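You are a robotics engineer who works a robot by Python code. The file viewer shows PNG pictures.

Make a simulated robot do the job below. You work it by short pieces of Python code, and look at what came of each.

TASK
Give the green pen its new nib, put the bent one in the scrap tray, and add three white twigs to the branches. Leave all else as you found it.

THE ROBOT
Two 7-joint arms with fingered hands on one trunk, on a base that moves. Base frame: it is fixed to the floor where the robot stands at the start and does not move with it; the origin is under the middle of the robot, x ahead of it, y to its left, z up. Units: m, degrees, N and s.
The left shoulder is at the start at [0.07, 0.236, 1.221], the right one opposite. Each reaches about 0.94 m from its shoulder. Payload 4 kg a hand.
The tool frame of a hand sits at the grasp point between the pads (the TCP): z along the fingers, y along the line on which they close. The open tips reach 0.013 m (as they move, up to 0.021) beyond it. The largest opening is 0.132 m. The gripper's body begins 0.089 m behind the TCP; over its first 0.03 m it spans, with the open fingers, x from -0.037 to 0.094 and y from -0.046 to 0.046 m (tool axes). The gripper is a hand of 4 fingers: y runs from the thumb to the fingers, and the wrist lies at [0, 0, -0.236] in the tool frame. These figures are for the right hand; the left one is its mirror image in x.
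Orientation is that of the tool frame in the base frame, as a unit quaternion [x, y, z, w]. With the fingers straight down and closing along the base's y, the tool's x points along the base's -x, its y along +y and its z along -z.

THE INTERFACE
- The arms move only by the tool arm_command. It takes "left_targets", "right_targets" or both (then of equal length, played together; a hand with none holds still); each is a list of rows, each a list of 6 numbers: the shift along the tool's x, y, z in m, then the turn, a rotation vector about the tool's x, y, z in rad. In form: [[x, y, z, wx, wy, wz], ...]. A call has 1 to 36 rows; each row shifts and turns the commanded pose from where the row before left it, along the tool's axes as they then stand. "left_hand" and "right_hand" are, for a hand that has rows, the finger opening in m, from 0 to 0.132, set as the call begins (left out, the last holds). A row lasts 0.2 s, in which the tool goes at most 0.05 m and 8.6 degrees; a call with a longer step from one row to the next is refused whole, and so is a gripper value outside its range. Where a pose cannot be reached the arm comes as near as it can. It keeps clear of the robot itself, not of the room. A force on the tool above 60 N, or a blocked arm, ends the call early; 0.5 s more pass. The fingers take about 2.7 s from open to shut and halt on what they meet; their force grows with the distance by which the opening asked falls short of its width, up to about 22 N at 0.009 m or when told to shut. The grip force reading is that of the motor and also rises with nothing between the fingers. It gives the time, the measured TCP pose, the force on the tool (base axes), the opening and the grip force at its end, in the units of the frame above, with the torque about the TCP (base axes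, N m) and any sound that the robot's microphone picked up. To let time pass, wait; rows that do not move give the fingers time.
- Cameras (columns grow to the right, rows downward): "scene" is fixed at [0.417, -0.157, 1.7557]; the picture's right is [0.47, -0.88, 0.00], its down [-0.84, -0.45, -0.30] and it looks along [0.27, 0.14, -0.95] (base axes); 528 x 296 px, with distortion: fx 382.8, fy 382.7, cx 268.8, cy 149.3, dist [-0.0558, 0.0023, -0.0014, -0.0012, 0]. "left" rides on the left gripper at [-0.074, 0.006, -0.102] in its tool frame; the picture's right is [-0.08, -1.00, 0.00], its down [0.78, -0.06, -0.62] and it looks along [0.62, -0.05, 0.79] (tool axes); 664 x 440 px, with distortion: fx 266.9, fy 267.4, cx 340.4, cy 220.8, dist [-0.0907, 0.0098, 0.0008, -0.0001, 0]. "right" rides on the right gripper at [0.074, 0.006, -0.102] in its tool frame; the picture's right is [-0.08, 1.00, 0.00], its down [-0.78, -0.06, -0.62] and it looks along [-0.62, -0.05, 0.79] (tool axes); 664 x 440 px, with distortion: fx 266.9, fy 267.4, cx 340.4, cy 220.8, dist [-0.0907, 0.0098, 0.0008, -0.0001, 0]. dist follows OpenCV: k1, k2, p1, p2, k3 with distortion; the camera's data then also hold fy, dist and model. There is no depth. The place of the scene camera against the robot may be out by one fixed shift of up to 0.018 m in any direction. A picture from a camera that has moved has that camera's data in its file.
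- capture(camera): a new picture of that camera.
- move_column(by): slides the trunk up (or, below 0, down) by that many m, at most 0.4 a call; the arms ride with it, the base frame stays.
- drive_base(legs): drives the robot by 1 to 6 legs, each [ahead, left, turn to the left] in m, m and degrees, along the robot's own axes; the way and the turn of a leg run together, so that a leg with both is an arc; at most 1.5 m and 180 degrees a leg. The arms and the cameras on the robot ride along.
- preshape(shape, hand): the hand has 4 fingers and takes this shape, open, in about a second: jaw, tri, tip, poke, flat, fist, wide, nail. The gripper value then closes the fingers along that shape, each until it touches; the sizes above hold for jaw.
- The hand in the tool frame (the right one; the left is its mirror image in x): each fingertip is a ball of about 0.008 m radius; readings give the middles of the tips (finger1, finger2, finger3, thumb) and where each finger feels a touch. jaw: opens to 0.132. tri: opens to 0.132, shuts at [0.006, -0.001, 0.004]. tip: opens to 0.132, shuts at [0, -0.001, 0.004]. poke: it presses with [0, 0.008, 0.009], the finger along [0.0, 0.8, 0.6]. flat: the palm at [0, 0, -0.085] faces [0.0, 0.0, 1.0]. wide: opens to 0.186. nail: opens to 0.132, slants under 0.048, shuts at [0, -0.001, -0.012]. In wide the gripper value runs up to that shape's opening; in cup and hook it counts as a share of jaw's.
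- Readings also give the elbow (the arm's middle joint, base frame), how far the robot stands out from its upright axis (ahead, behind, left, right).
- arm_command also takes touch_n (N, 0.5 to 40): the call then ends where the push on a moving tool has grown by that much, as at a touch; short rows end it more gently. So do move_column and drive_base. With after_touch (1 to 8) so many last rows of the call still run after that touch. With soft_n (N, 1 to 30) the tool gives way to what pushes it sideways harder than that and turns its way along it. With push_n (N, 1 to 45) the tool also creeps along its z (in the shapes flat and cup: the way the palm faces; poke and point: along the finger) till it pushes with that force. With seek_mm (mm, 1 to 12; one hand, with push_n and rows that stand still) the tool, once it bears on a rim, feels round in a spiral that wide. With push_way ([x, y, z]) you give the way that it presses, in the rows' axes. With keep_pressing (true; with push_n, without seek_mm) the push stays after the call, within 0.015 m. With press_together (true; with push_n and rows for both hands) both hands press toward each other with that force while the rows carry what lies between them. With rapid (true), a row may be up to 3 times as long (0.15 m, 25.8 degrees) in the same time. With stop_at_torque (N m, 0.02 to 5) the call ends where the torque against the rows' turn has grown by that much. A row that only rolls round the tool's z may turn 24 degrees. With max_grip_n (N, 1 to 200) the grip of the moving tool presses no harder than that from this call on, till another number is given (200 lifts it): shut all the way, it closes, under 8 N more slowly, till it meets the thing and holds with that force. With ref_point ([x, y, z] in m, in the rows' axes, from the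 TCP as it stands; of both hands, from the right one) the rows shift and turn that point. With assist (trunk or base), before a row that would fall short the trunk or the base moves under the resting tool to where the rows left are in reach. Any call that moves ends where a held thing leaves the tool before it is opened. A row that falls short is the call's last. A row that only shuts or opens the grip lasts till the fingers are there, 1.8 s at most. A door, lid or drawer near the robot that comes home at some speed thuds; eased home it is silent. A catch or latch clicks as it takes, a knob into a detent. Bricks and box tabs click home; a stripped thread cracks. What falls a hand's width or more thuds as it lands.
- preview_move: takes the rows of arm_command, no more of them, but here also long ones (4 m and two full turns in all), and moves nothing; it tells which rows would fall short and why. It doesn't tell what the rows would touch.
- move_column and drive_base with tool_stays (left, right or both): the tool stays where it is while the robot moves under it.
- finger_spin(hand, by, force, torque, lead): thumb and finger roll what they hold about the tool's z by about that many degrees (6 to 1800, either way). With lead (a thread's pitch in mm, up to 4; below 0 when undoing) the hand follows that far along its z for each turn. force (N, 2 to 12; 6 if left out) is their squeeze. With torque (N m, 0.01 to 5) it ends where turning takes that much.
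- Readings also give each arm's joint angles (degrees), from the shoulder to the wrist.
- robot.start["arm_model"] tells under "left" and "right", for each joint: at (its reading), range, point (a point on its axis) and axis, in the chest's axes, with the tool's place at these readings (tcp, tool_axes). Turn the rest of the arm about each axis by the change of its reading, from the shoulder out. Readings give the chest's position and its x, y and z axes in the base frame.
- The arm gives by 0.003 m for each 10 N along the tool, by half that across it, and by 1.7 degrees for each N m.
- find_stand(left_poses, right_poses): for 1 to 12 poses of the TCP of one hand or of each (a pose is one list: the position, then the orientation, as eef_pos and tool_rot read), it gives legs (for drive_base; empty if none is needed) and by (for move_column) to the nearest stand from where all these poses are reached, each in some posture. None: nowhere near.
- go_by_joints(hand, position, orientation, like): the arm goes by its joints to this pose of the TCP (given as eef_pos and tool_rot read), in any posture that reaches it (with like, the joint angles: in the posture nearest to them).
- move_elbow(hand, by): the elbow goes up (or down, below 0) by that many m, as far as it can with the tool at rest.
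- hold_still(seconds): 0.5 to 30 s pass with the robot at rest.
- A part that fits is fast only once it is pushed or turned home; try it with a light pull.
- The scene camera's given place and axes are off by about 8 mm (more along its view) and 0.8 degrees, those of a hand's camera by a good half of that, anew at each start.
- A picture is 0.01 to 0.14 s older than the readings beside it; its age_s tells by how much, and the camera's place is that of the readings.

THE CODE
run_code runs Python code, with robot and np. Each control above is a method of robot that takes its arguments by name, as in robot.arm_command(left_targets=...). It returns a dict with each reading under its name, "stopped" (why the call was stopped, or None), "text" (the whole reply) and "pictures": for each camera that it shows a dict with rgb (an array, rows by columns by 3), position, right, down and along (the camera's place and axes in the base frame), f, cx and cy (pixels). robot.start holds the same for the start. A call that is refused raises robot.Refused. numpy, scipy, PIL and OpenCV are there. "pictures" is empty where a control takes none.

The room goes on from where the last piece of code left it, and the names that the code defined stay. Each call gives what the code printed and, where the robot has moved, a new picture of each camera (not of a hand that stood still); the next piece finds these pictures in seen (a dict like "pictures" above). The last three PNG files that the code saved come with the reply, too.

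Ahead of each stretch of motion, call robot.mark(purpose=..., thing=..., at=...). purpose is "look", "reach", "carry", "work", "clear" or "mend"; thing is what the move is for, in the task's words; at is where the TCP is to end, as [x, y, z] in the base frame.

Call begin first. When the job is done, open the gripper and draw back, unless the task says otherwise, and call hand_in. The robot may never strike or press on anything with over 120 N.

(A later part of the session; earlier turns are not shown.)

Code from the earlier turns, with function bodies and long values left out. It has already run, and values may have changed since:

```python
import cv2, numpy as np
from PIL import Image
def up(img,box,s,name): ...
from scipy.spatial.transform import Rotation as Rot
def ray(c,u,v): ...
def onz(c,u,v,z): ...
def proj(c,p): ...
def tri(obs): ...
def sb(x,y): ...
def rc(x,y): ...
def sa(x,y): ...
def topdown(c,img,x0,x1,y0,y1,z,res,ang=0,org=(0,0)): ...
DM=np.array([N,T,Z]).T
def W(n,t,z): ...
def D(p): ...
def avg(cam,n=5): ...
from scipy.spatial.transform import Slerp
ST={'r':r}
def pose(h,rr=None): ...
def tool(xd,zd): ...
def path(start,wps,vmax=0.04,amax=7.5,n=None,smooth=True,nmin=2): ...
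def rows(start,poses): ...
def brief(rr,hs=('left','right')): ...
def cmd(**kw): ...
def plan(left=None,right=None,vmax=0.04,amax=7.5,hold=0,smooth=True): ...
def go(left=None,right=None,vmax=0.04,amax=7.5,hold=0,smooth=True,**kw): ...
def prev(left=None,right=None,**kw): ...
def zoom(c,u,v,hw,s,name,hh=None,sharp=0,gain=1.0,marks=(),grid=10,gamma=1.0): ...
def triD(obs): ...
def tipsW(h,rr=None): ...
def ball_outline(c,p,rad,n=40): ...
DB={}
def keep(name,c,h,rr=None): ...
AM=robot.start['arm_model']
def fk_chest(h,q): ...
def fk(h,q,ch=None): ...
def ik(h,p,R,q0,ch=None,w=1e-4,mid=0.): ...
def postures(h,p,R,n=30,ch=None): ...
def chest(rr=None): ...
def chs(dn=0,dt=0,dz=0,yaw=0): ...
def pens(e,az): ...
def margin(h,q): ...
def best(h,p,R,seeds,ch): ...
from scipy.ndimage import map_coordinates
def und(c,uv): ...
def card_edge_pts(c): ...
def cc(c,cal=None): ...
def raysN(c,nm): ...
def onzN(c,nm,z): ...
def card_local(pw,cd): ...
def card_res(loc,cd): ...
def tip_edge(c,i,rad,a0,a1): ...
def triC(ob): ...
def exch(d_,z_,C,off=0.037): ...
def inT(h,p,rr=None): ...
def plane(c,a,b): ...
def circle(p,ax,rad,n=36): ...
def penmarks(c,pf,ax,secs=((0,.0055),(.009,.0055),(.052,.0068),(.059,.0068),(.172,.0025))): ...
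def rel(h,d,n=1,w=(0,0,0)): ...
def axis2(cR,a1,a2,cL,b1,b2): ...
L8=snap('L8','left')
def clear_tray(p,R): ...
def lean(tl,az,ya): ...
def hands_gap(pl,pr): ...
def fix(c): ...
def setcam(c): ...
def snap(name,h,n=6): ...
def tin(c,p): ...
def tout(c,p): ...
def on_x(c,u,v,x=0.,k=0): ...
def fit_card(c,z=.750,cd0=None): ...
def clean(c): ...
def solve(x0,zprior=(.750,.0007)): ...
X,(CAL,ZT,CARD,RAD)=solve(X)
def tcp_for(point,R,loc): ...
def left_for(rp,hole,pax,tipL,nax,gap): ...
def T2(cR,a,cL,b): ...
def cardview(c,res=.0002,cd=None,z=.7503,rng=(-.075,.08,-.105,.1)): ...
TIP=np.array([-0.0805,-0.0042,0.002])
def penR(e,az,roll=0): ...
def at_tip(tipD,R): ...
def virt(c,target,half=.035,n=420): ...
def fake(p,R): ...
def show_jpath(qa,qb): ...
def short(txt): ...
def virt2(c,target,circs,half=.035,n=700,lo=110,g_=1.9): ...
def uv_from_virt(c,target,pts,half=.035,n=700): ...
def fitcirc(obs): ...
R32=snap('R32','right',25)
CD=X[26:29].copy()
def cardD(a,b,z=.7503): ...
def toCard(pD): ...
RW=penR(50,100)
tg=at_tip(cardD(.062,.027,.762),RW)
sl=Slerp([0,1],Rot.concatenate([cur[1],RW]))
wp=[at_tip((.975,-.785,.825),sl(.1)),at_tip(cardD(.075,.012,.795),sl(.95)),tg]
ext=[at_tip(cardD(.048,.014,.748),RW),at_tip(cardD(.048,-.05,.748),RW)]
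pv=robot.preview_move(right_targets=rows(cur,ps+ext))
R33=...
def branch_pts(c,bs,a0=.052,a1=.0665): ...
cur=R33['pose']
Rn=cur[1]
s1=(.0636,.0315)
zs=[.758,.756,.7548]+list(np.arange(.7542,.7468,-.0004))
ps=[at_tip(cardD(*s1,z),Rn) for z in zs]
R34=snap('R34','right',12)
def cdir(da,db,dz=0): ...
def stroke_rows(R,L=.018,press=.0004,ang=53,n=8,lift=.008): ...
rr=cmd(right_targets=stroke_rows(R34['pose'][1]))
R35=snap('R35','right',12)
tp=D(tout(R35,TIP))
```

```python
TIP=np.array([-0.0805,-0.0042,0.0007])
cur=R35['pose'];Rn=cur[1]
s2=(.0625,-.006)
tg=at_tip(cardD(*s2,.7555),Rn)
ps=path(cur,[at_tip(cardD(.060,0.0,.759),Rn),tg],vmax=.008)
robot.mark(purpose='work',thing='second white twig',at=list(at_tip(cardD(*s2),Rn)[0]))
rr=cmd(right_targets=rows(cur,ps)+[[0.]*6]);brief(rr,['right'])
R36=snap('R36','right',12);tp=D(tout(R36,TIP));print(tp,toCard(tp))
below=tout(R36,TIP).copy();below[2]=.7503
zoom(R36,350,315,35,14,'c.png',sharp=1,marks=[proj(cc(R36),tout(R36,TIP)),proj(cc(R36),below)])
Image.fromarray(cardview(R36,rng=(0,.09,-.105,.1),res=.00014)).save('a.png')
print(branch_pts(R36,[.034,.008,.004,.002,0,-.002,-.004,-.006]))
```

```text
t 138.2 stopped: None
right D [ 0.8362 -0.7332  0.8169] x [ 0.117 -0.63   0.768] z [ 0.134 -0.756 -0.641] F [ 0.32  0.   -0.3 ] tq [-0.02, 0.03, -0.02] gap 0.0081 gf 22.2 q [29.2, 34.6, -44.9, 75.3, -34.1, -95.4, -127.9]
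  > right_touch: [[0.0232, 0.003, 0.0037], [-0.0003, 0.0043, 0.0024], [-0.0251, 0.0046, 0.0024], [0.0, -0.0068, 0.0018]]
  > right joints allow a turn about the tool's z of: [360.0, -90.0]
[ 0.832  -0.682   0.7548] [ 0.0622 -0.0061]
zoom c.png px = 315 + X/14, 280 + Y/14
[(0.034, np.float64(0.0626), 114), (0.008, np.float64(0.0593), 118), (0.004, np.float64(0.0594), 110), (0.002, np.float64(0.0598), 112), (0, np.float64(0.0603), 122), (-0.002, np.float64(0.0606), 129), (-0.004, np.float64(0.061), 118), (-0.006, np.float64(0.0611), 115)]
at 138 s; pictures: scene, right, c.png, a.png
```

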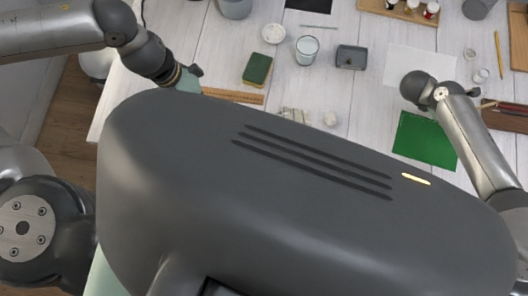

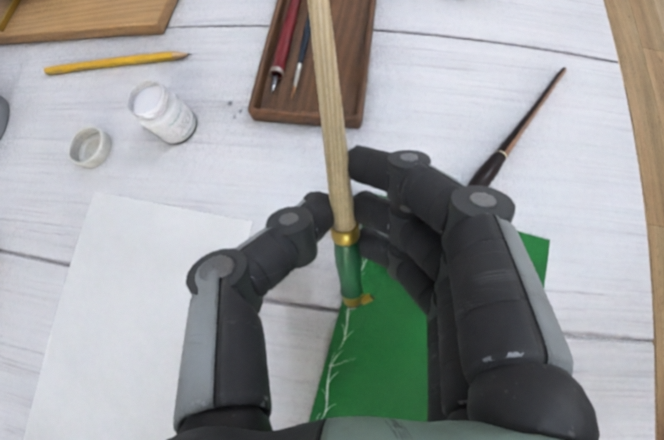

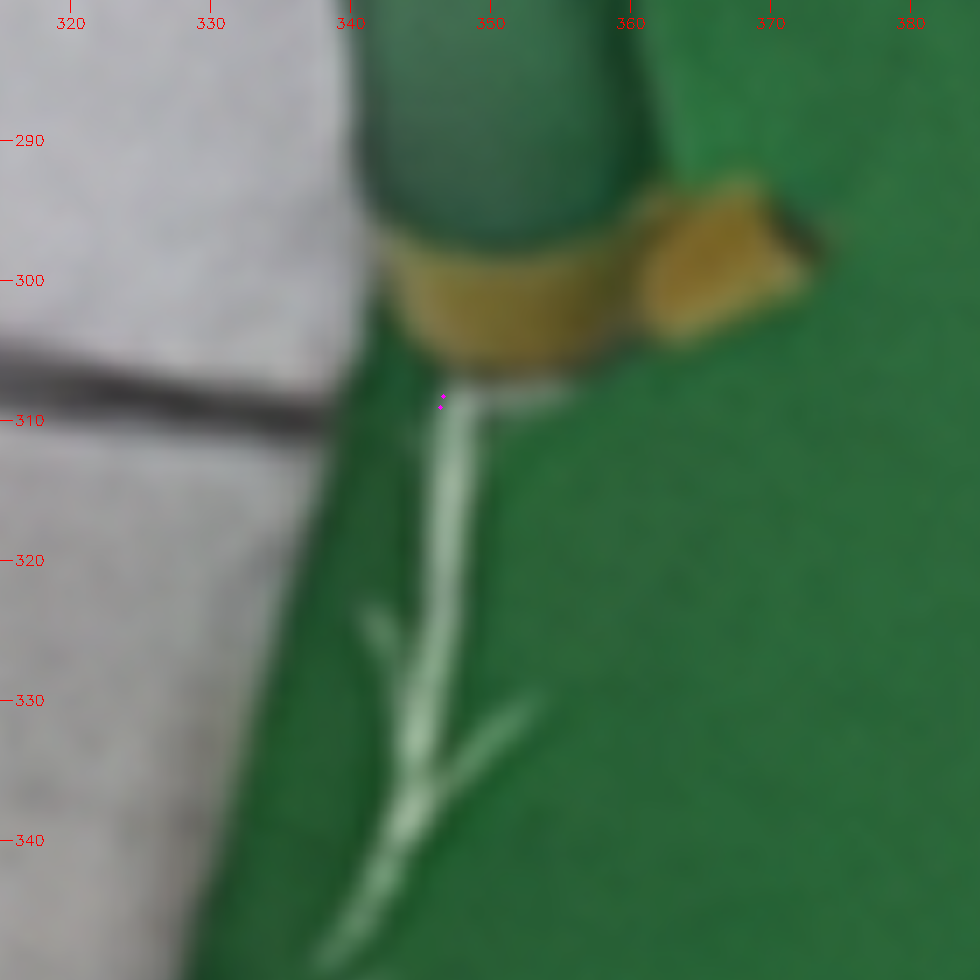

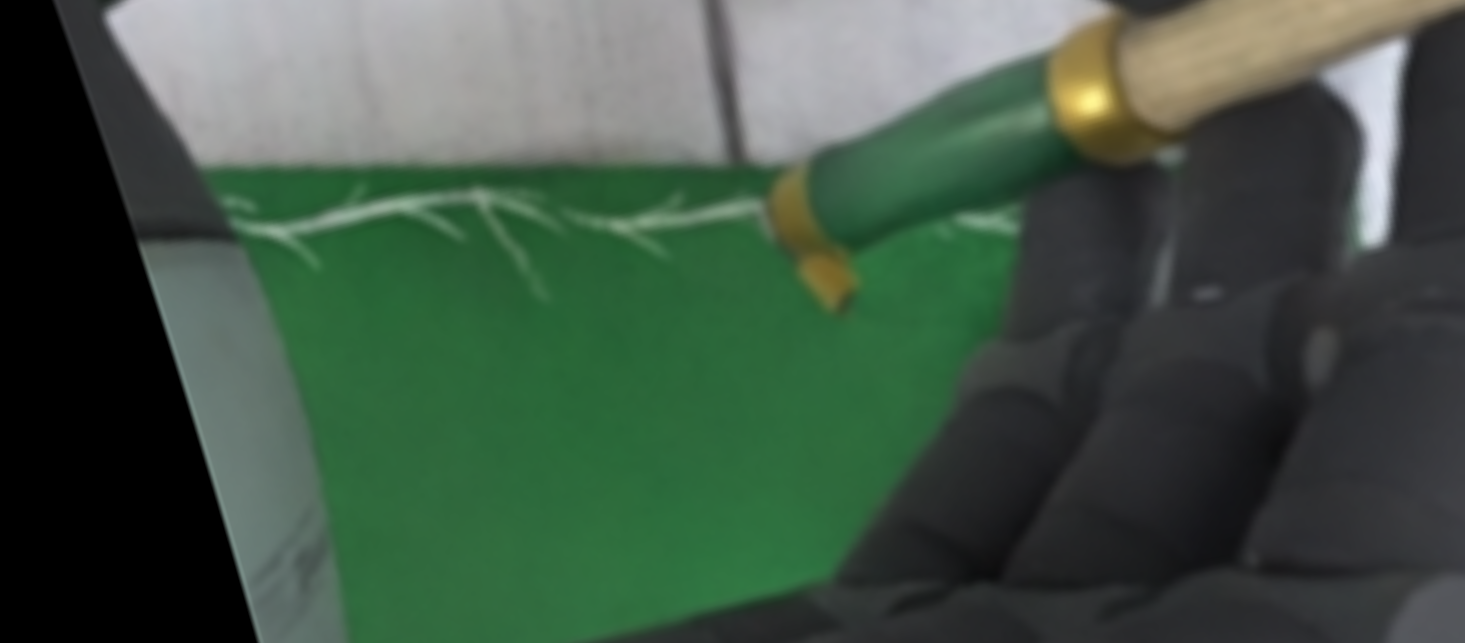

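```python
def touch_down(R,first=(.0015,.0008),n=16):
    ds=[cdir(0,0,-d) for d in list(first)+[.0004]*n]
    return cmd(right_targets=[[float(x) for x in np.r_[R.inv().apply(d),0,0,0]] for d in ds],touch_n=0.6)
rr=touch_down(R36['pose'][1],n=14);brief(rr,['right'])
R37=snap('R37','right',6);tp=D(tout(R37,TIP));print(tp,toCard(tp))
a=zoom(R37,350,310,25,12,None,sharp=1)
if rr['stopped'] and tp[2]<.7525:
    rr=cmd(right_targets=stroke_rows(R37['pose'][1]));brief(rr,['right'])
    R38=snap('R38','right',12);tp=D(tout(R38,TIP));print(tp,toCard(tp))
    b=zoom(R38,345,310,25,12,None,sharp=1);Image.fromarray(np.hstack([a,b])).save('c.png')
    Image.fromarray(cardview(R38,rng=(0,.09,-.105,.1),res=.00014)).save('a.png')
else: Image.fromarray(a).save('c.png')
```

```text
t 140.1 stopped: stopped in row 7 (right hand): the force on the tool changed by as much as was asked; the commanded pose now lies on the row's line, as far along as the tool got
right D [ 0.8388 -0.732   0.815 ] x [ 0.117 -0.63   0.768] z [ 0.134 -0.756 -0.641] F [ 0.41 -0.03  0.1 ] tq [0.01, 0.0, 0.03] gap 0.0081 gf 22.2 q [29.5, 34.6, -45.5, 74.7, -33.9, -94.8, -127.6]
  > right_touch: [[0.0228, 0.003, 0.0031], [0.0001, 0.0041, 0.0026], [-0.023, 0.0049, 0.0017], [0.0006, -0.0069, 0.0021]]
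  > right joints allow a turn about the tool's z of: [360.0, -90.0]
  > stopped in row 7 (right hand): the force on the tool changed by as much as was asked; the commanded pose now lies on the row's line, as far along as the tool got
[ 0.8329 -0.6817  0.752 ] [ 0.063  -0.0058]
zoom None px = 325 + X/12, 285 + Y/12
t 142.7 stopped: None
right D [ 0.8216 -0.7419  0.822 ] x [ 0.118 -0.633  0.765] z [ 0.137 -0.753 -0.644] F [ 0.51 -0.06 -1.  ] tq [-0.02, 0.01, -0.02] gap 0.0082 gf 22.3 q [25.9, 36.6, -41.9, 79.5, -35.2, -96.4, -127.7]
  > right_touch: [[0.0221, 0.0018, 0.0033], [0.0, 0.0039, 0.0037], [-0.0228, 0.0049, 0.0018], [-0.0002, -0.0069, 0.0016]]
  > right joints allow a turn about the tool's z of: [360.0, -80.0]
[ 0.8166 -0.6906  0.7586] [ 0.0481 -0.0168]
zoom None px = 320 + X/12, 285 + Y/12
at 143 s; pictures: scene, right, c.png, a.png
```

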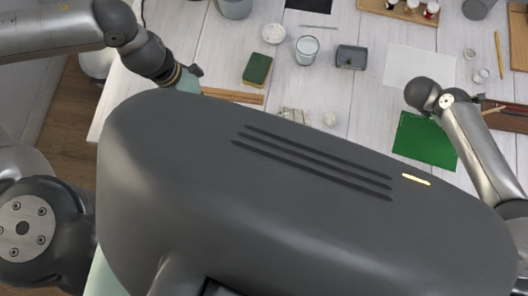

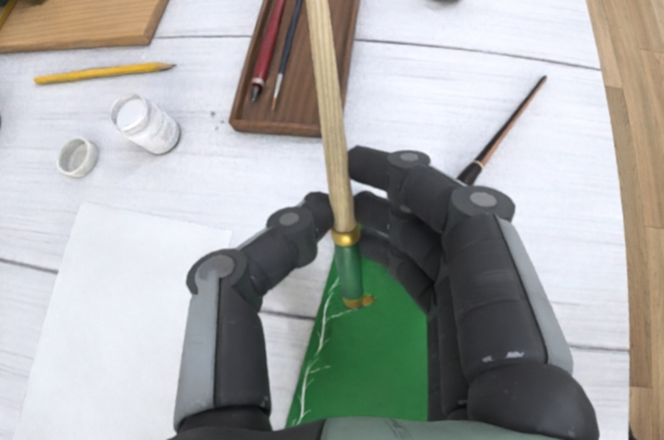

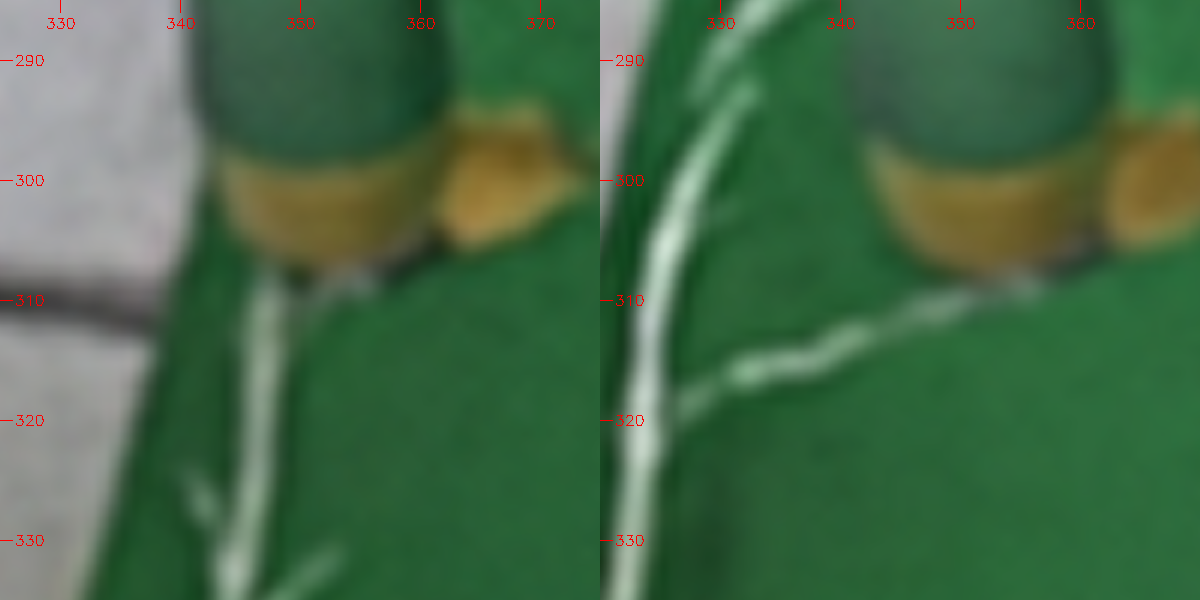

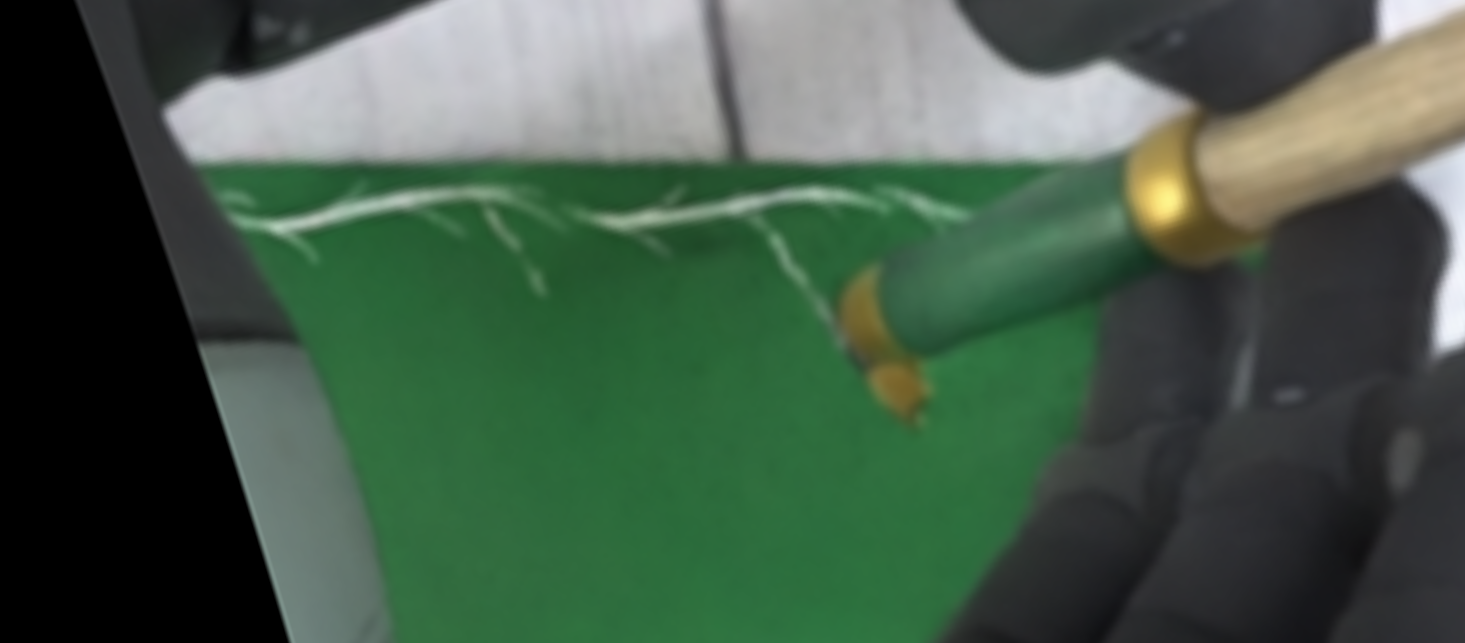

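```python
st=onz(cc(R38),326.3,319.8,.7503);print('twig 2 start',toCard(D(st)),'branch',toCard(D(onz(cc(R38),323.4,319.8,.7503))))
print('in tool at touch',tin(R37,st),proj(cc(R37),st))
print('edge offsets',[ (k,toCard(D(onz(cc(DB[k]),*uv,.7503)))) for k,uv in (('R37',(346.7,312.5)),('R38',(323.6,312.5)))])
R38b=snap('R38b','right',30)
a=zoom(R38b,340,312,22,22,None,hh=14,sharp=1.5,gamma=.8);b=zoom(R37,352,308,22,22,None,hh=14,sharp=1.5,gamma=.8);Image.fromarray(np.vstack([a,b])).save('c.png')
print(branch_pts(R38b,np.arange(-.022,-.037,-.002)))
```

```text
twig 2 start [ 0.0597 -0.0049] branch [ 0.0616 -0.0043]
in tool at touch [-0.083  -0.0014  0.0003] [350.8655 311.5326]
edge offsets [('R37', array([ 0.0622, -0.0035])), ('R38', array([ 0.0629, -0.0091]))]
zoom None px = 318 + X/22, 298 + Y/22
zoom None px = 330 + X/22, 294 + Y/22
[(np.float64(-0.022), np.float64(0.052), 93), (np.float64(-0.024), np.float64(0.0611), 78), (np.float64(-0.026), np.float64(0.0627), 99), (np.float64(-0.028), np.float64(0.0619), 122), (np.float64(-0.03), np.float64(0.0611), 119), (np.float64(-0.032), np.float64(0.0605), 110), (np.float64(-0.034), np.float64(0.06), 104), (np.float64(-0.036), np.float64(0.0598), 78)]
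at 143 s; pictures: c.png
```

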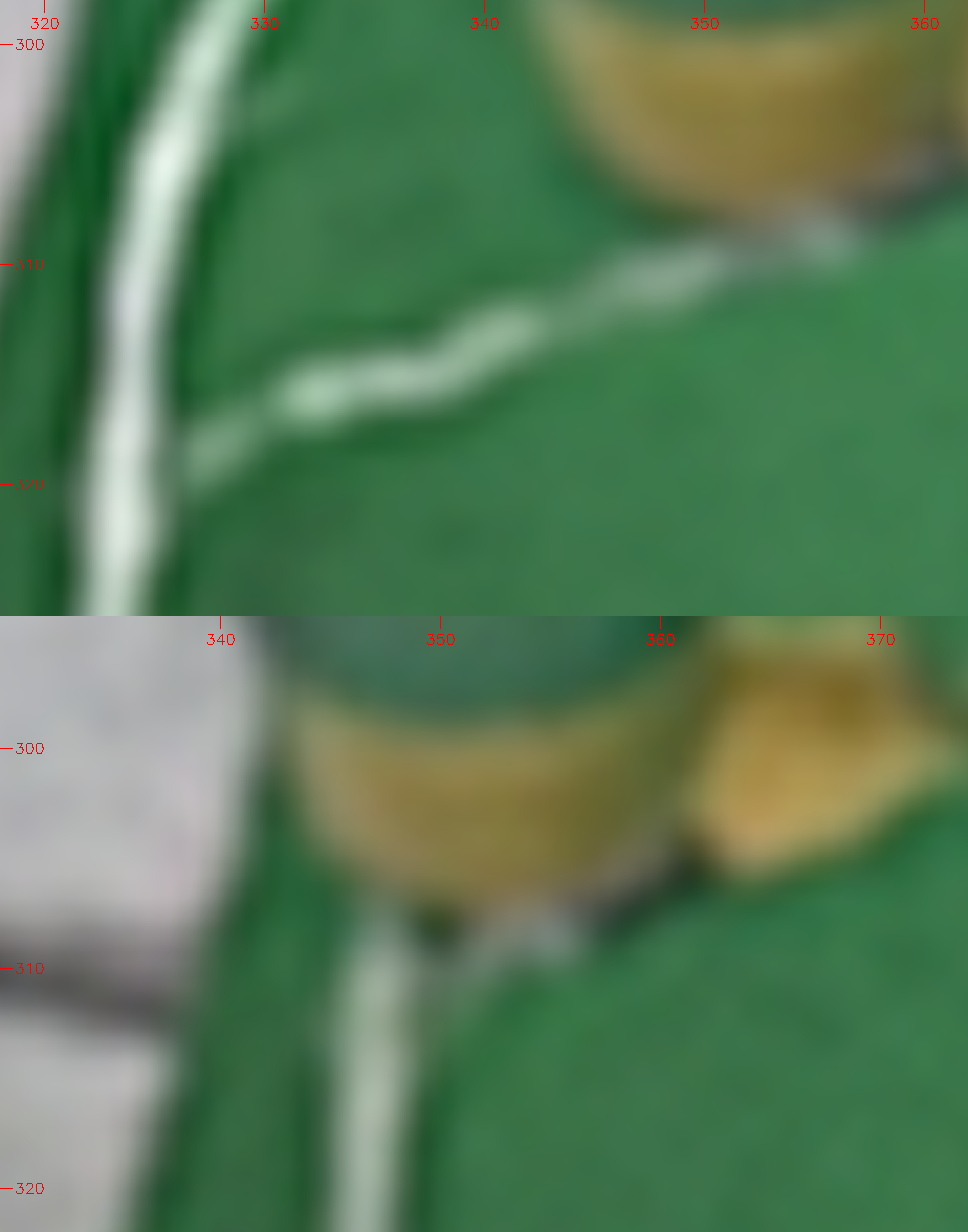

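```python
TIP=tin(R37,onz(cc(R37),348.5,312.3,.7503));print(TIP)
cur=R38b['pose'];Rn=cur[1]
s3=(.0597,-.040)
tg=at_tip(cardD(*s3,.7545),Rn)
ps=path(cur,[at_tip(cardD(.058,-.035,.758),Rn),tg],vmax=.008)
robot.mark(purpose='work',thing='third white twig',at=list(at_tip(cardD(*s3),Rn)[0]))
rr=cmd(right_targets=rows(cur,ps)+[[0.]*6]);brief(rr,['right'])
R39=snap('R39','right',20);tp=D(tout(R39,TIP));print(tp,toCard(tp))
below=tout(R39,TIP).copy();below[2]=.7503
zoom(R39,350,325,40,12,'c.png',sharp=.7,gamma=.8,marks=[proj(cc(R39),tout(R39,TIP)),proj(cc(R39),below)])
Image.fromarray(cardview(R39,rng=(0,.09,-.105,.1),res=.00014)).save('a.png')
print(branch_pts(R39,[-.030,-.032,-.034,-.036,-.038]))
```

```text
[-0.0833 -0.003  -0.    ]
t 144.2 stopped: None
right D [ 0.8307 -0.7693  0.8182] x [ 0.116 -0.629  0.768] z [ 0.134 -0.757 -0.64 ] F [-0.51  0.69  0.4 ] tq [0.0, 0.0, -0.04] gap 0.0082 gf 22.0 q [28.0, 38.2, -43.3, 76.0, -35.5, -92.4, -127.8]
  > right_touch: [[0.023, 0.002, 0.0029], [0.0001, 0.0038, 0.003], [-0.0231, 0.0048, 0.002], [0.0009, -0.0065, 0.0022]]
  > right joints allow a turn about the tool's z of: [360.0, -110.0]
[ 0.8247 -0.7155  0.7544] [ 0.0597 -0.0403]
zoom c.png px = 310 + X/12, 285 + Y/12
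[(-0.03, np.float64(0.0608), 115), (-0.032, np.float64(0.0603), 109), (-0.034, np.float64(0.0597), 96), (-0.036, np.float64(0.0593), 107), (-0.038, np.float64(0.0589), 125)]
at 144 s; pictures: scene, right, c.png, a.png
```

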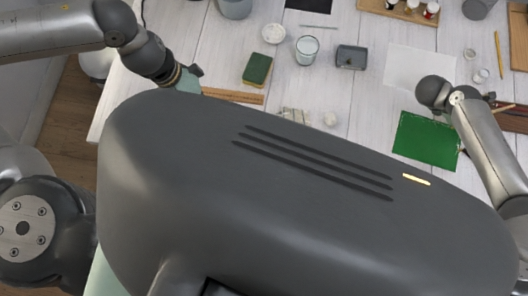

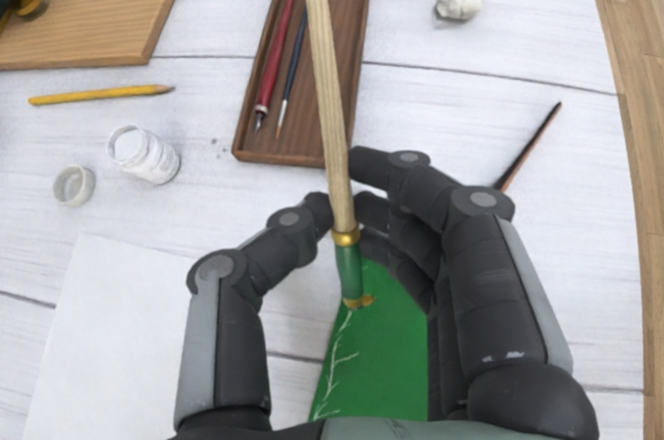

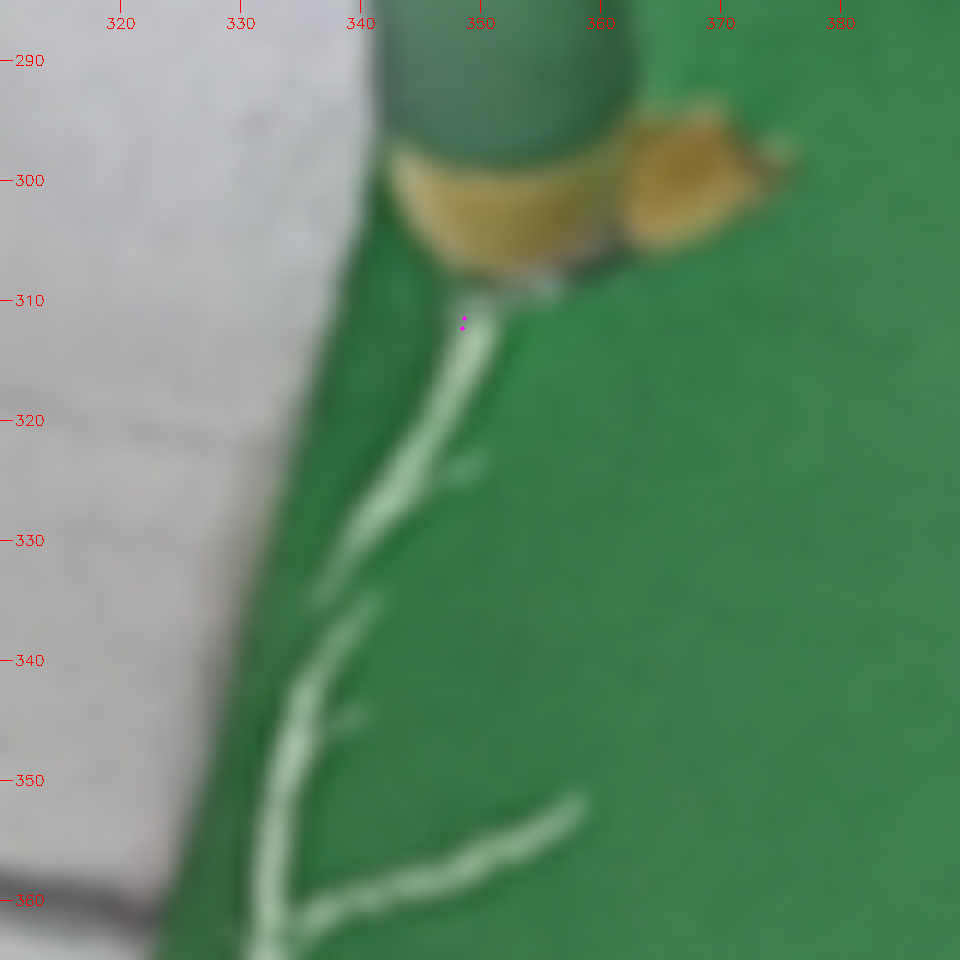

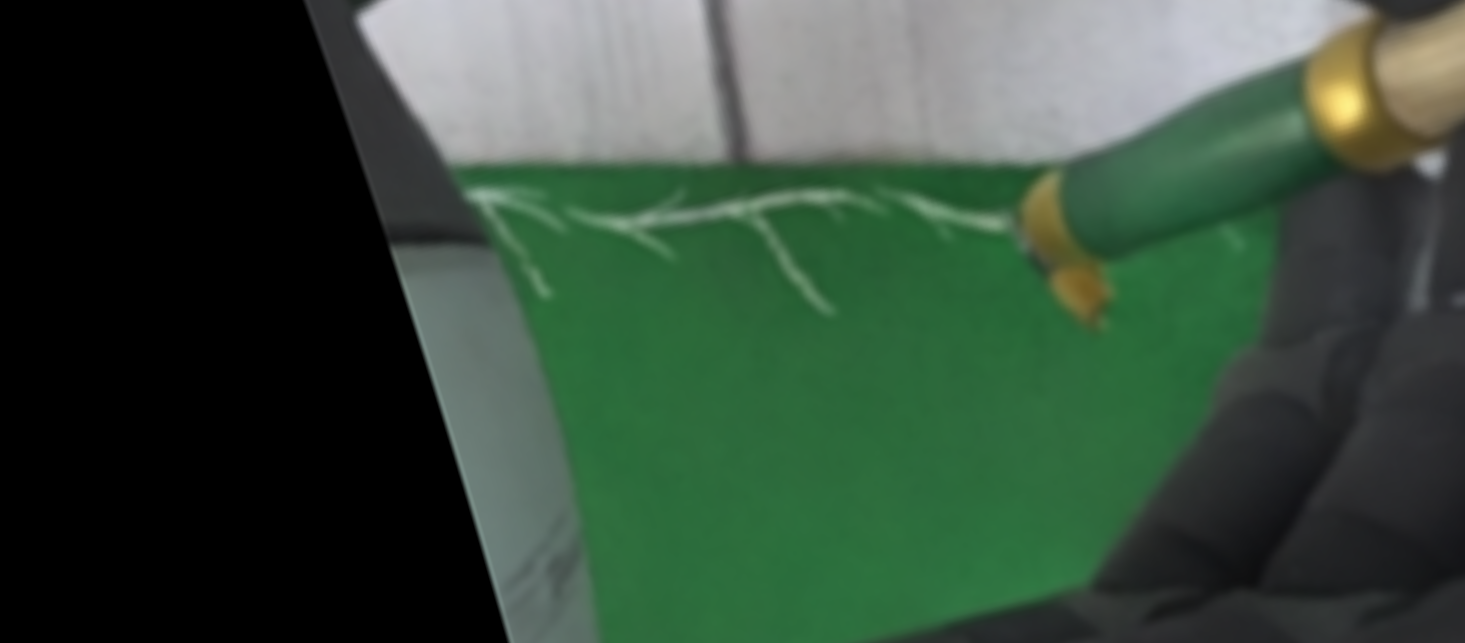

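```python
import inspect
p,R=pose('right'); print(D(p), D(p+R@TIP) if hasattr(R,'shape') else R)
```

```text
[ 0.8307 -0.7693  0.8182] Rotation.from_matrix(array([[ 0.305 , -0.8811,  0.3613],
                            [-0.5628, -0.4728, -0.678 ],
                            [ 0.7683,  0.0035, -0.6401]]))
at 144 s; pictures: none, as the robot has not moved
```

```python
p,R=pose('right'); print(D(p+R.apply(TIP)))
robot.mark(purpose='work',thing='third white twig',at=[float(x) for x in p+np.array([0,0,-.004])])
rr=touch_down(R39['pose'][1],n=14); brief(rr,['right'])
p,R=pose('right'); print(D(p+R.apply(TIP)))
R40=snap('R40','right')
im=cardview(R40,rng=(0,.09,-.105,.1),res=.00014)
print(type(im))
```

```text
[ 0.824  -0.7163  0.7542]
t 147.2 stopped: stopped in row 12 (right hand): the force on the tool changed by as much as was asked; the commanded pose now lies on the row's line, as far along as the tool got
right D [ 0.8302 -0.769   0.8131] x [ 0.117 -0.631  0.767] z [ 0.136 -0.755 -0.641] F [-0.25 -0.44 -0.2 ] tq [0.04, -0.03, 0.01] gap 0.0082 gf 21.5 q [28.5, 38.2, -44.7, 75.0, -35.0, -91.4, -127.3]
  > right_touch: [[0.0233, 0.0025, 0.003], [0.0002, 0.0038, 0.0036], [-0.0232, 0.0058, 0.0016], [0.0003, -0.0066, 0.0017]]
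  > right joints allow a turn about the tool's z of: [360.0, -110.0]
  > stopped in row 12 (right hand): the force on the tool changed by as much as was asked; the commanded pose now lies on the row's line, as far along as the tool got
[ 0.8234 -0.7159  0.7492]
<class 'numpy.ndarray'>
at 147 s; pictures: scene, right
```

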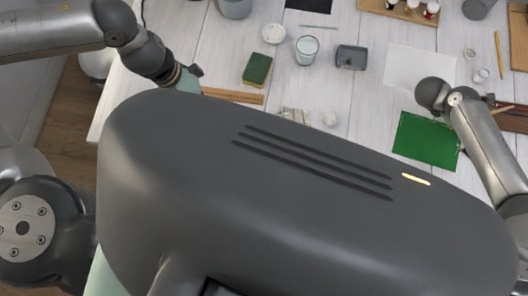

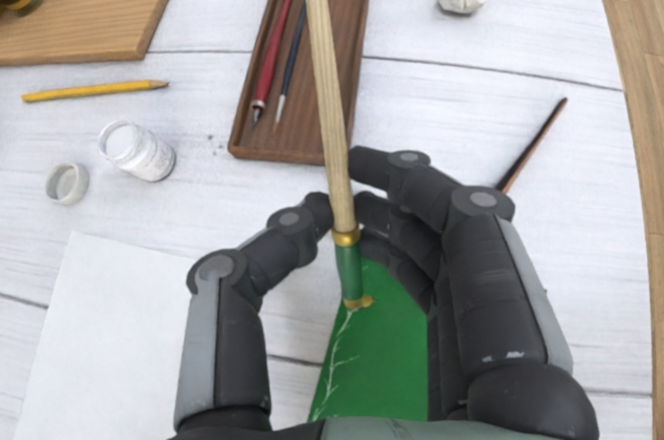

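```python
rr=cmd(right_targets=stroke_rows(R40['pose'][1])); brief(rr,['right'])
R41=snap('R41','right')
from PIL import Image
im=cardview(R41,rng=(0,.09,-.105,.1),res=.00014)
Image.fromarray(im.astype('uint8')).save('cv41.png')
```

```text
t 149.9 stopped: None
right D [ 0.8127 -0.7771  0.8207] x [ 0.117 -0.631  0.767] z [ 0.136 -0.755 -0.641] F [-0.13 -0.06 -0.7 ] tq [-0.02, 0.03, 0.02] gap 0.0082 gf 22.2 q [24.9, 40.2, -41.0, 79.5, -36.6, -92.7, -127.0]
  > right_touch: [[0.0234, 0.0022, 0.0025], [0.0002, 0.0033, 0.0029], [-0.0235, 0.0054, 0.0021], [0.0001, -0.0072, 0.0019]]
  > right joints allow a turn about the tool's z of: [360.0, -90.0]
at 150 s; pictures: scene, right, cv41.png
```

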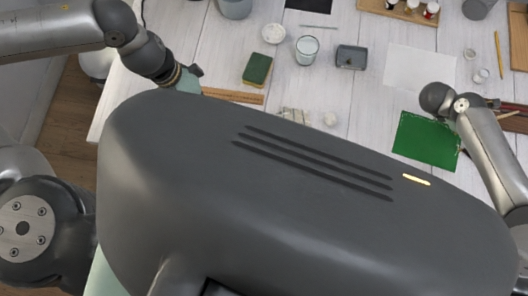

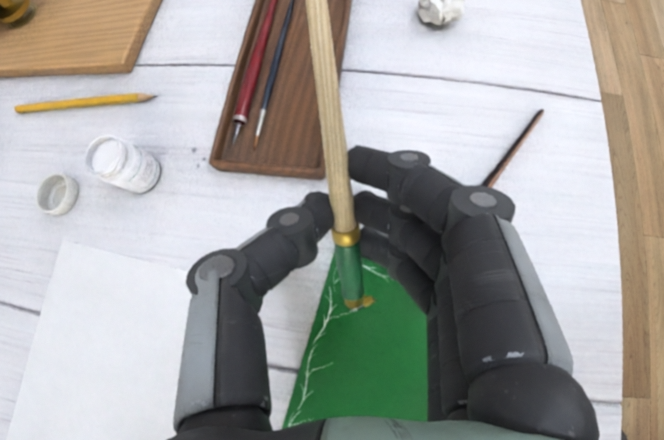

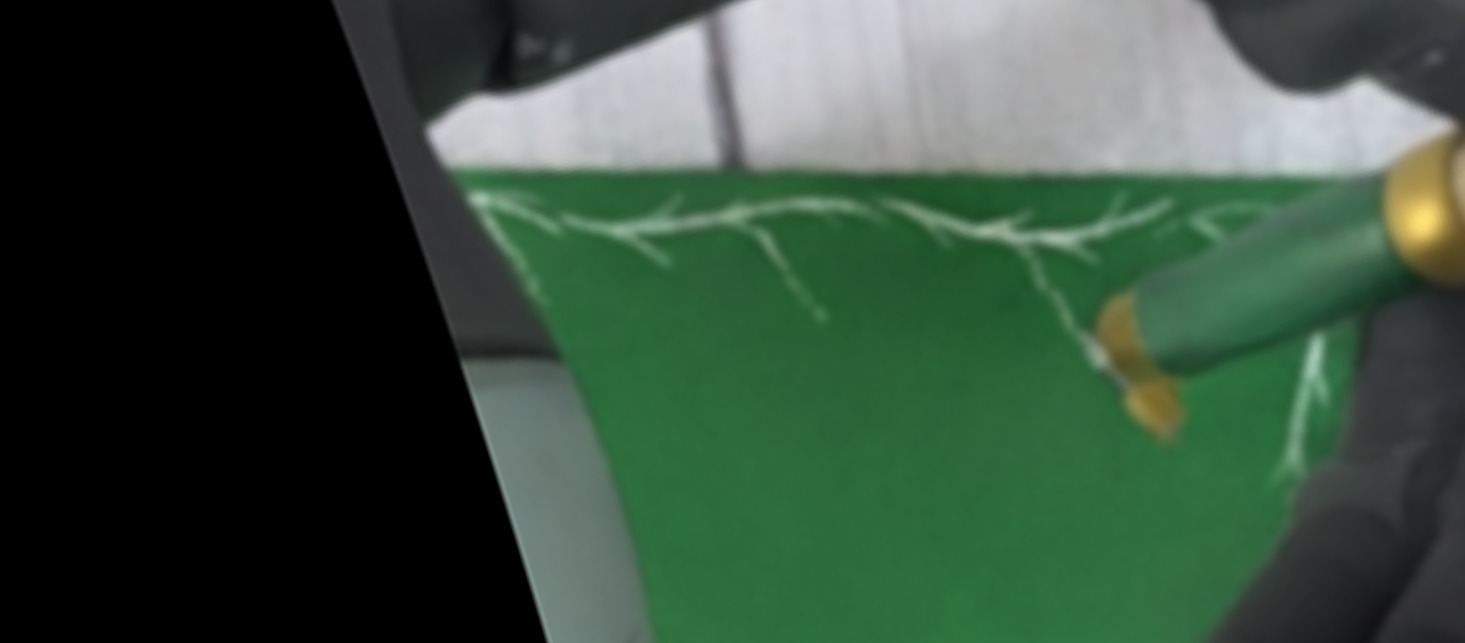

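```python
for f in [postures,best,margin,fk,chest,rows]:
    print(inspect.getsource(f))
print(AM['right']['range'])
q=np.array(ST['r']['right_joint angles']);print(q)
print(ST['r']['text'])
```

```text
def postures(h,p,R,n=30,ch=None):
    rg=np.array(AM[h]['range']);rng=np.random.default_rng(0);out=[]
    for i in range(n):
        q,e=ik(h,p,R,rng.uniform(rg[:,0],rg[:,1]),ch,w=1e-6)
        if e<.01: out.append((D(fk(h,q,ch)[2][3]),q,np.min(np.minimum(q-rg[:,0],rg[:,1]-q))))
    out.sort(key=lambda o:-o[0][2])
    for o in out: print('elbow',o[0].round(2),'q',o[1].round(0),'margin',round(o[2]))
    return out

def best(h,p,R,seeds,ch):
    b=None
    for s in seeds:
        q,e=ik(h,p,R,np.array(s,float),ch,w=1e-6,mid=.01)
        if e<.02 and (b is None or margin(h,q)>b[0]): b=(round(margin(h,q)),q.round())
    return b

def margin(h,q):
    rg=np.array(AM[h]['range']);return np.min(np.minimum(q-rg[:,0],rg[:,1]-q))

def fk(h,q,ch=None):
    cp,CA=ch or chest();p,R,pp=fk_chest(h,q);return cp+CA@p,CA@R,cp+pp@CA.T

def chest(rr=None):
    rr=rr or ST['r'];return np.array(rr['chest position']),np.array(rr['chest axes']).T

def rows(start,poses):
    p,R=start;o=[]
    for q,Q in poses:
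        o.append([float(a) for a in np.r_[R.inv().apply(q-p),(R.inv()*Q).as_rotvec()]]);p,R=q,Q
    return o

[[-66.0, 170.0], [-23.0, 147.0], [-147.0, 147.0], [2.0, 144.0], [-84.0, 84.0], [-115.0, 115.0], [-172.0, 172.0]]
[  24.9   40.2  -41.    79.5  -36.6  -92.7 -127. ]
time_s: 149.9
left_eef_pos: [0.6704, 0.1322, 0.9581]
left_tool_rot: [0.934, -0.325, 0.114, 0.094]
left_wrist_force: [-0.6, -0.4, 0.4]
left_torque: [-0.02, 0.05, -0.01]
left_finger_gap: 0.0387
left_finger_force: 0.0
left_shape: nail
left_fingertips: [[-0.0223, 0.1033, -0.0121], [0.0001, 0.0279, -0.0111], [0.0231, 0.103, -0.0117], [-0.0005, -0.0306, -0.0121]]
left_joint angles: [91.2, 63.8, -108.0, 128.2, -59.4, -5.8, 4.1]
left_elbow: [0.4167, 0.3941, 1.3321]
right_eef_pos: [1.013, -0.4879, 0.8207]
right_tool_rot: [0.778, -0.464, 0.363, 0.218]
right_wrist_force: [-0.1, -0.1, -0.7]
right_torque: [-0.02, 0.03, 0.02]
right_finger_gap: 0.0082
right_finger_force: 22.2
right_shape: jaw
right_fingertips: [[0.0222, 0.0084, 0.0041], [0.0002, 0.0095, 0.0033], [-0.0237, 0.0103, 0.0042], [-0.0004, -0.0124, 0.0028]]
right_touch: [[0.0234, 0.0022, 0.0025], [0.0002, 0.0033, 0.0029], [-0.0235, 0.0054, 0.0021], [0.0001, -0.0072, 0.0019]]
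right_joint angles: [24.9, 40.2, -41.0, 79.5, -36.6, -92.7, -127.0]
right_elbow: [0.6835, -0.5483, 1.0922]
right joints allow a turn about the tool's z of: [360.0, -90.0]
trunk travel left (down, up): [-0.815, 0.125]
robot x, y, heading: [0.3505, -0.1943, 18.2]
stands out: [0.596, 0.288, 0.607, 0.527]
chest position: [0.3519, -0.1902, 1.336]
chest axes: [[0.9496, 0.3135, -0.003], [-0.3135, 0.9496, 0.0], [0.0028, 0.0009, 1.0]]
at 150 s; pictures: none, as the robot has not moved
```

```python
RP=tool([0,1,0],[0,0,-1]);pP=W(.652,-.609,.764)
for dz in (0,-.075,-.15):
    print('dz',dz);o=postures('right',pP,RP,n=24,ch=chs(0,0,dz))
```

```text
dz 0
elbow [ 0.68 -0.43  1.29] q [  87.  -19.  142.  107.   39.  -16. -171.] margin 1
elbow [ 0.68 -0.43  1.29] q [  87.  -19.  142.  107.   39.  -16. -171.] margin 1
elbow [ 0.58 -0.78  1.29] q [  85.   51. -138.  106.  -40.  -16.  140.] margin 9
elbow [ 0.57 -0.78  1.29] q [  83.   52. -135.  106.  -41.  -17.  139.] margin 12
elbow [ 0.48 -0.81  1.19] q [ 39.  60. -74. 103. -65. -29. 124.] margin 19
elbow [ 0.42 -0.78  1.11] q [ 13.  49. -34. 101. -82. -42. 115.] margin 2
elbow [ 0.4  -0.45  1.  ] q [   6.  -17.   48.  100.  -83. -105.   35.] margin 1
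elbow [ 0.35 -0.62  1.  ] q [  -4.   17.  -15.  100.   82. -105.  -65.] margin 2
elbow [ 0.31 -0.56  0.99] q [-10.   5.   1. 106.  43. -98. -43.] margin 17
elbow [ 0.3  -0.51  0.99] q [-11.  -3.  15. 108.   2. -97. -17.] margin 18
dz -0.075
elbow [ 0.56 -0.8   1.27] q [  98.   55. -141.  117.  -47.  -14.  144.] margin 6
elbow [ 0.48 -0.82  1.15] q [ 47.  64. -73. 114. -76. -25. 134.] margin 8
elbow [ 0.46 -0.82  1.11] q [ 34.  61. -55. 113. -83. -29. 132.] margin 1
elbow [ 0.32 -0.61  0.92] q [ -10.   14.   -3.  117.   40. -111.  -33.] margin 4
dz -0.15
elbow [ 0.57 -0.76  1.3 ] q [-56. 136.  16. 126. -37.  -5. 154.] margin 10
elbow [ 0.55 -0.79  1.27] q [-61. 128.  26. 126. -47.  -7. 151.] margin 5
elbow [ 0.53 -0.82  1.23] q [ 109.   61. -138.  125.  -59.   -9.  148.] margin 9
elbow [ 0.49 -0.83  1.12] q [ 62.  68. -78. 123. -83. -17. 143.] margin 1
at 150 s; pictures: none, as the robot has not moved
```

```python
p0,R0=pose('right')
def mk(az,el):
    # tool x at azimuth az (desk), raised by el; z down-ish in the same vertical plane
    a=np.radians(az);e=np.radians(el)
    x=[np.cos(a)*np.cos(e),np.sin(a)*np.cos(e),np.sin(e)];z=[np.cos(a)*np.sin(e),np.sin(a)*np.sin(e),-np.cos(e)]
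    return tool(x,z)
print(np.degrees((mk(-79.5,50).inv()*R0).magnitude()), np.degrees((mk(90,0).inv()*RP).magnitude()))
wpP=[(W(.803,-.768,.85),mk(-85,42)),(W(.765,-.725,.865),mk(-130,20)),(W(.715,-.67,.86),mk(-190,5)),(W(.668,-.622,.835),mk(-250,0)),(W(.655,-.609,.80),mk(-270,0)),(W(.655,-.609,.785),mk(-270,0))]
a=plan(right=wpP,vmax=.03,amax=7.5);print(len(a['right_targets']))
print(robot.preview_move(**a)['text'])
q=np.array(ST['r']['right_joint angles'])
for (p,R) in path(pose('right'),wpP,.03,7.5)[::2]:
    q,e=ik('right',p,R,q,mid=.004,w=3e-4);print(D(p),q.round(),round(e,3),round(margin('right',q)),D(fk('right',q)[2][3]).round(2),'tip',D(p+R.apply(TIP))[2])
```

```text
0.25303313325159665 0.0
30
right hand would fall short: row 10, 11, 12, 13, 14, 16 (row 10: joint 6 at its end (1 is at the shoulder); short by 0.007 m and 6.0 degrees; another posture of the arm reaches the last pose; with assist the robot looks for a place from which the rows are in reach)
right fingertips at the last pose, as now bent (base frame): [[0.814, -0.351, 0.781], [0.822, -0.373, 0.781], [0.83, -0.394, 0.781], [0.801, -0.38, 0.782]]
[ 0.8101 -0.7747  0.8284] [  22.   39.  -34.   81.  -38.  -94. -129.] 0.0 21 [ 0.48 -0.73  1.09] tip 0.7665160444184492
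[ 0.7988 -0.7632  0.8514] [  16.   30.  -13.   85.  -38. -102. -137.] 0.0 13 [ 0.46 -0.69  1.05] tip 0.7983280504800131
[ 0.7877 -0.7506  0.8561] [  16.   23.   -3.   85.  -33. -108. -138.] 0.0 7 [ 0.46 -0.66  1.04] tip 0.810636180954865
[ 0.7766 -0.7381  0.8604] [  17.   18.    5.   85.  -28. -112. -137.] 0.0 3 [ 0.47 -0.63  1.03] tip 0.8232736651363273
[ 0.7654 -0.7255  0.8643] [  15.   19.    3.   88.   -1. -114. -149.] 0.046 1 [ 0.46 -0.63  1.03] tip 0.8354807150650273
[ 0.7537 -0.7126  0.8639] [  13.   15.    7.   91.    0. -114. -138.] 0.11 1 [ 0.45 -0.62  1.02] tip 0.839961000392284
[ 0.7419 -0.6996  0.8627] [  10.   12.   12.   95.    0. -114. -126.] 0.135 1 [ 0.43 -0.6   1.01] tip 0.8439409133239777
[ 0.7301 -0.6866  0.8615] [   8.    8.   16.   99.    0. -114. -115.] 0.127 1 [ 0.42 -0.58  1.  ] tip 0.8479926296546473
[ 0.7183 -0.6737  0.8602] [   6.    4.   20.  103.    0. -114. -104.] 0.085 1 [ 0.41 -0.56  1.  ] tip 0.8516206940857403
[ 0.7068 -0.6617  0.8557] [   4.    2.   20.  106.    0. -114.  -90.] 0.035 1 [ 0.4  -0.55  0.99] tip 0.8496226270384383
[ 0.6955 -0.6501  0.8496] [   1.    2.   18.  109.    5. -113.  -77.] 0.0 2 [ 0.38 -0.55  0.99] tip 0.84538306032482
[ 0.6841 -0.6384  0.8436] [  -3.    2.   15.  112.   10. -112.  -64.] 0.0 3 [ 0.36 -0.55  0.99] tip 0.8411696257469862
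[ 0.6727 -0.6268  0.8375] [  -6.    3.   11.  114.   14. -110.  -51.] 0.0 5 [ 0.34 -0.55  0.99] tip 0.8368649562950535
[ 0.6625 -0.6165  0.8202] [  -9.    4.    8.  114.   19. -106.  -37.] 0.0 9 [ 0.32 -0.55  0.99] tip 0.8201854740035392
[ 0.6552 -0.6092  0.7944] [ -11.    4.    6.  112.   24. -102.  -28.] 0.0 13 [ 0.31 -0.55  0.99] tip 0.7944427501998232
at 150 s; pictures: scene
```

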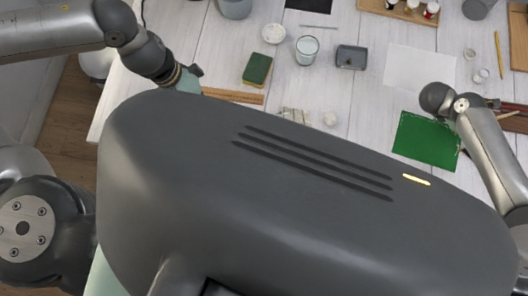

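```python
qs=np.array(ST['r']['right_joint angles'])
wp0=(W(.806,-.771,.843),mk(-82,46))
qa,_=ik('right',*wp0,qs,w=3e-4)
wpe=(W(.655,-.609,.803),mk(-270,0))
qb,_=ik('right',*wpe,np.array([-11,4,6,112,24,-102,-28.]),w=3e-4)
mid=[]
for s in (.2,.4,.6,.8):
    q=qa+(qb-qa)*s;p,M,_=fk('right',q);R=Rot.from_matrix(M);mid.append((p,R))
    print(D(p),(DM.T@M)[:,0].round(2),(DM.T@M)[:,2].round(2),'tip',D(p+R.apply(TIP)),'tail',D(p+R.apply([.105,0,0])))
wpP=[wp0]+mid+[wpe,(W(.655,-.609,.785),mk(-270,0))]
a=plan(right=wpP,vmax=.03,amax=7.5);print(len(a['right_targets']))
print(robot.preview_move(**a)['text'])
```

```text
[ 0.7949 -0.7117  0.8273] [-0.48 -0.73  0.49] [ 0.09 -0.59 -0.8 ] tip [ 0.8377 -0.652   0.7879] tail [ 0.7441 -0.7882  0.8782]
[ 0.7731 -0.6673  0.8178] [-0.9  -0.41  0.14] [ 0.06 -0.45 -0.89] tip [ 0.8495 -0.6359  0.8071] tail [ 0.6782 -0.7098  0.8329]
[ 0.742  -0.6371  0.8115] [-0.98  0.19 -0.09] [ 0.03 -0.3  -0.95] tip [ 0.8229 -0.6554  0.82  ] tail [ 0.6393 -0.6175  0.802 ]
[ 0.7024 -0.6187  0.8067] [-0.64  0.76 -0.12] [ 0.01 -0.15 -0.99] tip [ 0.7533 -0.6839  0.8168] tail [ 0.6354 -0.5388  0.7944]
30
every row is in reach
right fingertips at the last pose, as now bent (base frame): [[0.814, -0.351, 0.781], [0.822, -0.373, 0.781], [0.83, -0.394, 0.781], [0.801, -0.38, 0.782]]
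at 150 s; pictures: scene
```

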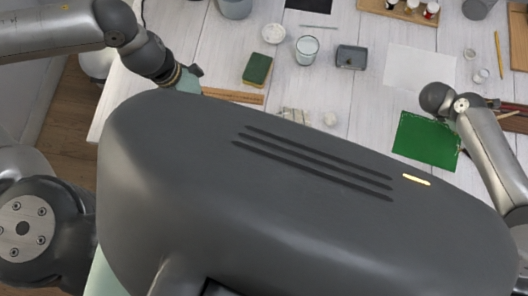

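```python
robot.mark(purpose='carry',thing='green pen back to its place on the desk',at=[float(x) for x in W(.655,-.609,.764)])
rr=cmd(**a);brief(rr,['right'])
R42=snap('R42','right')
im=cardview(R42,rng=(-.2,.09,-.14,.2),res=.0003)
Image.fromarray(im.astype('uint8')).save('cv42.png')
```

```text
t 156.4 stopped: None
right D [ 0.6565 -0.6087  0.7858] x [ 0.     1.    -0.007] z [ 0.    -0.007 -1.   ] F [-0.5  -0.57 -0.4 ] tq [0.03, 0.0, 0.04] gap 0.0083 gf 22.0 q [-10.5, 7.0, 1.0, 109.9, 36.6, -101.5, -35.3]
  > right_touch: [[0.023, 0.0021, 0.0031], [0.0, 0.0041, 0.0025], [-0.0236, 0.0057, 0.0021], [-0.0002, -0.0073, 0.0018]]
  > right joints allow a turn about the tool's z of: [230.0, -170.0]
at 156 s; pictures: scene, right, cv42.png
```

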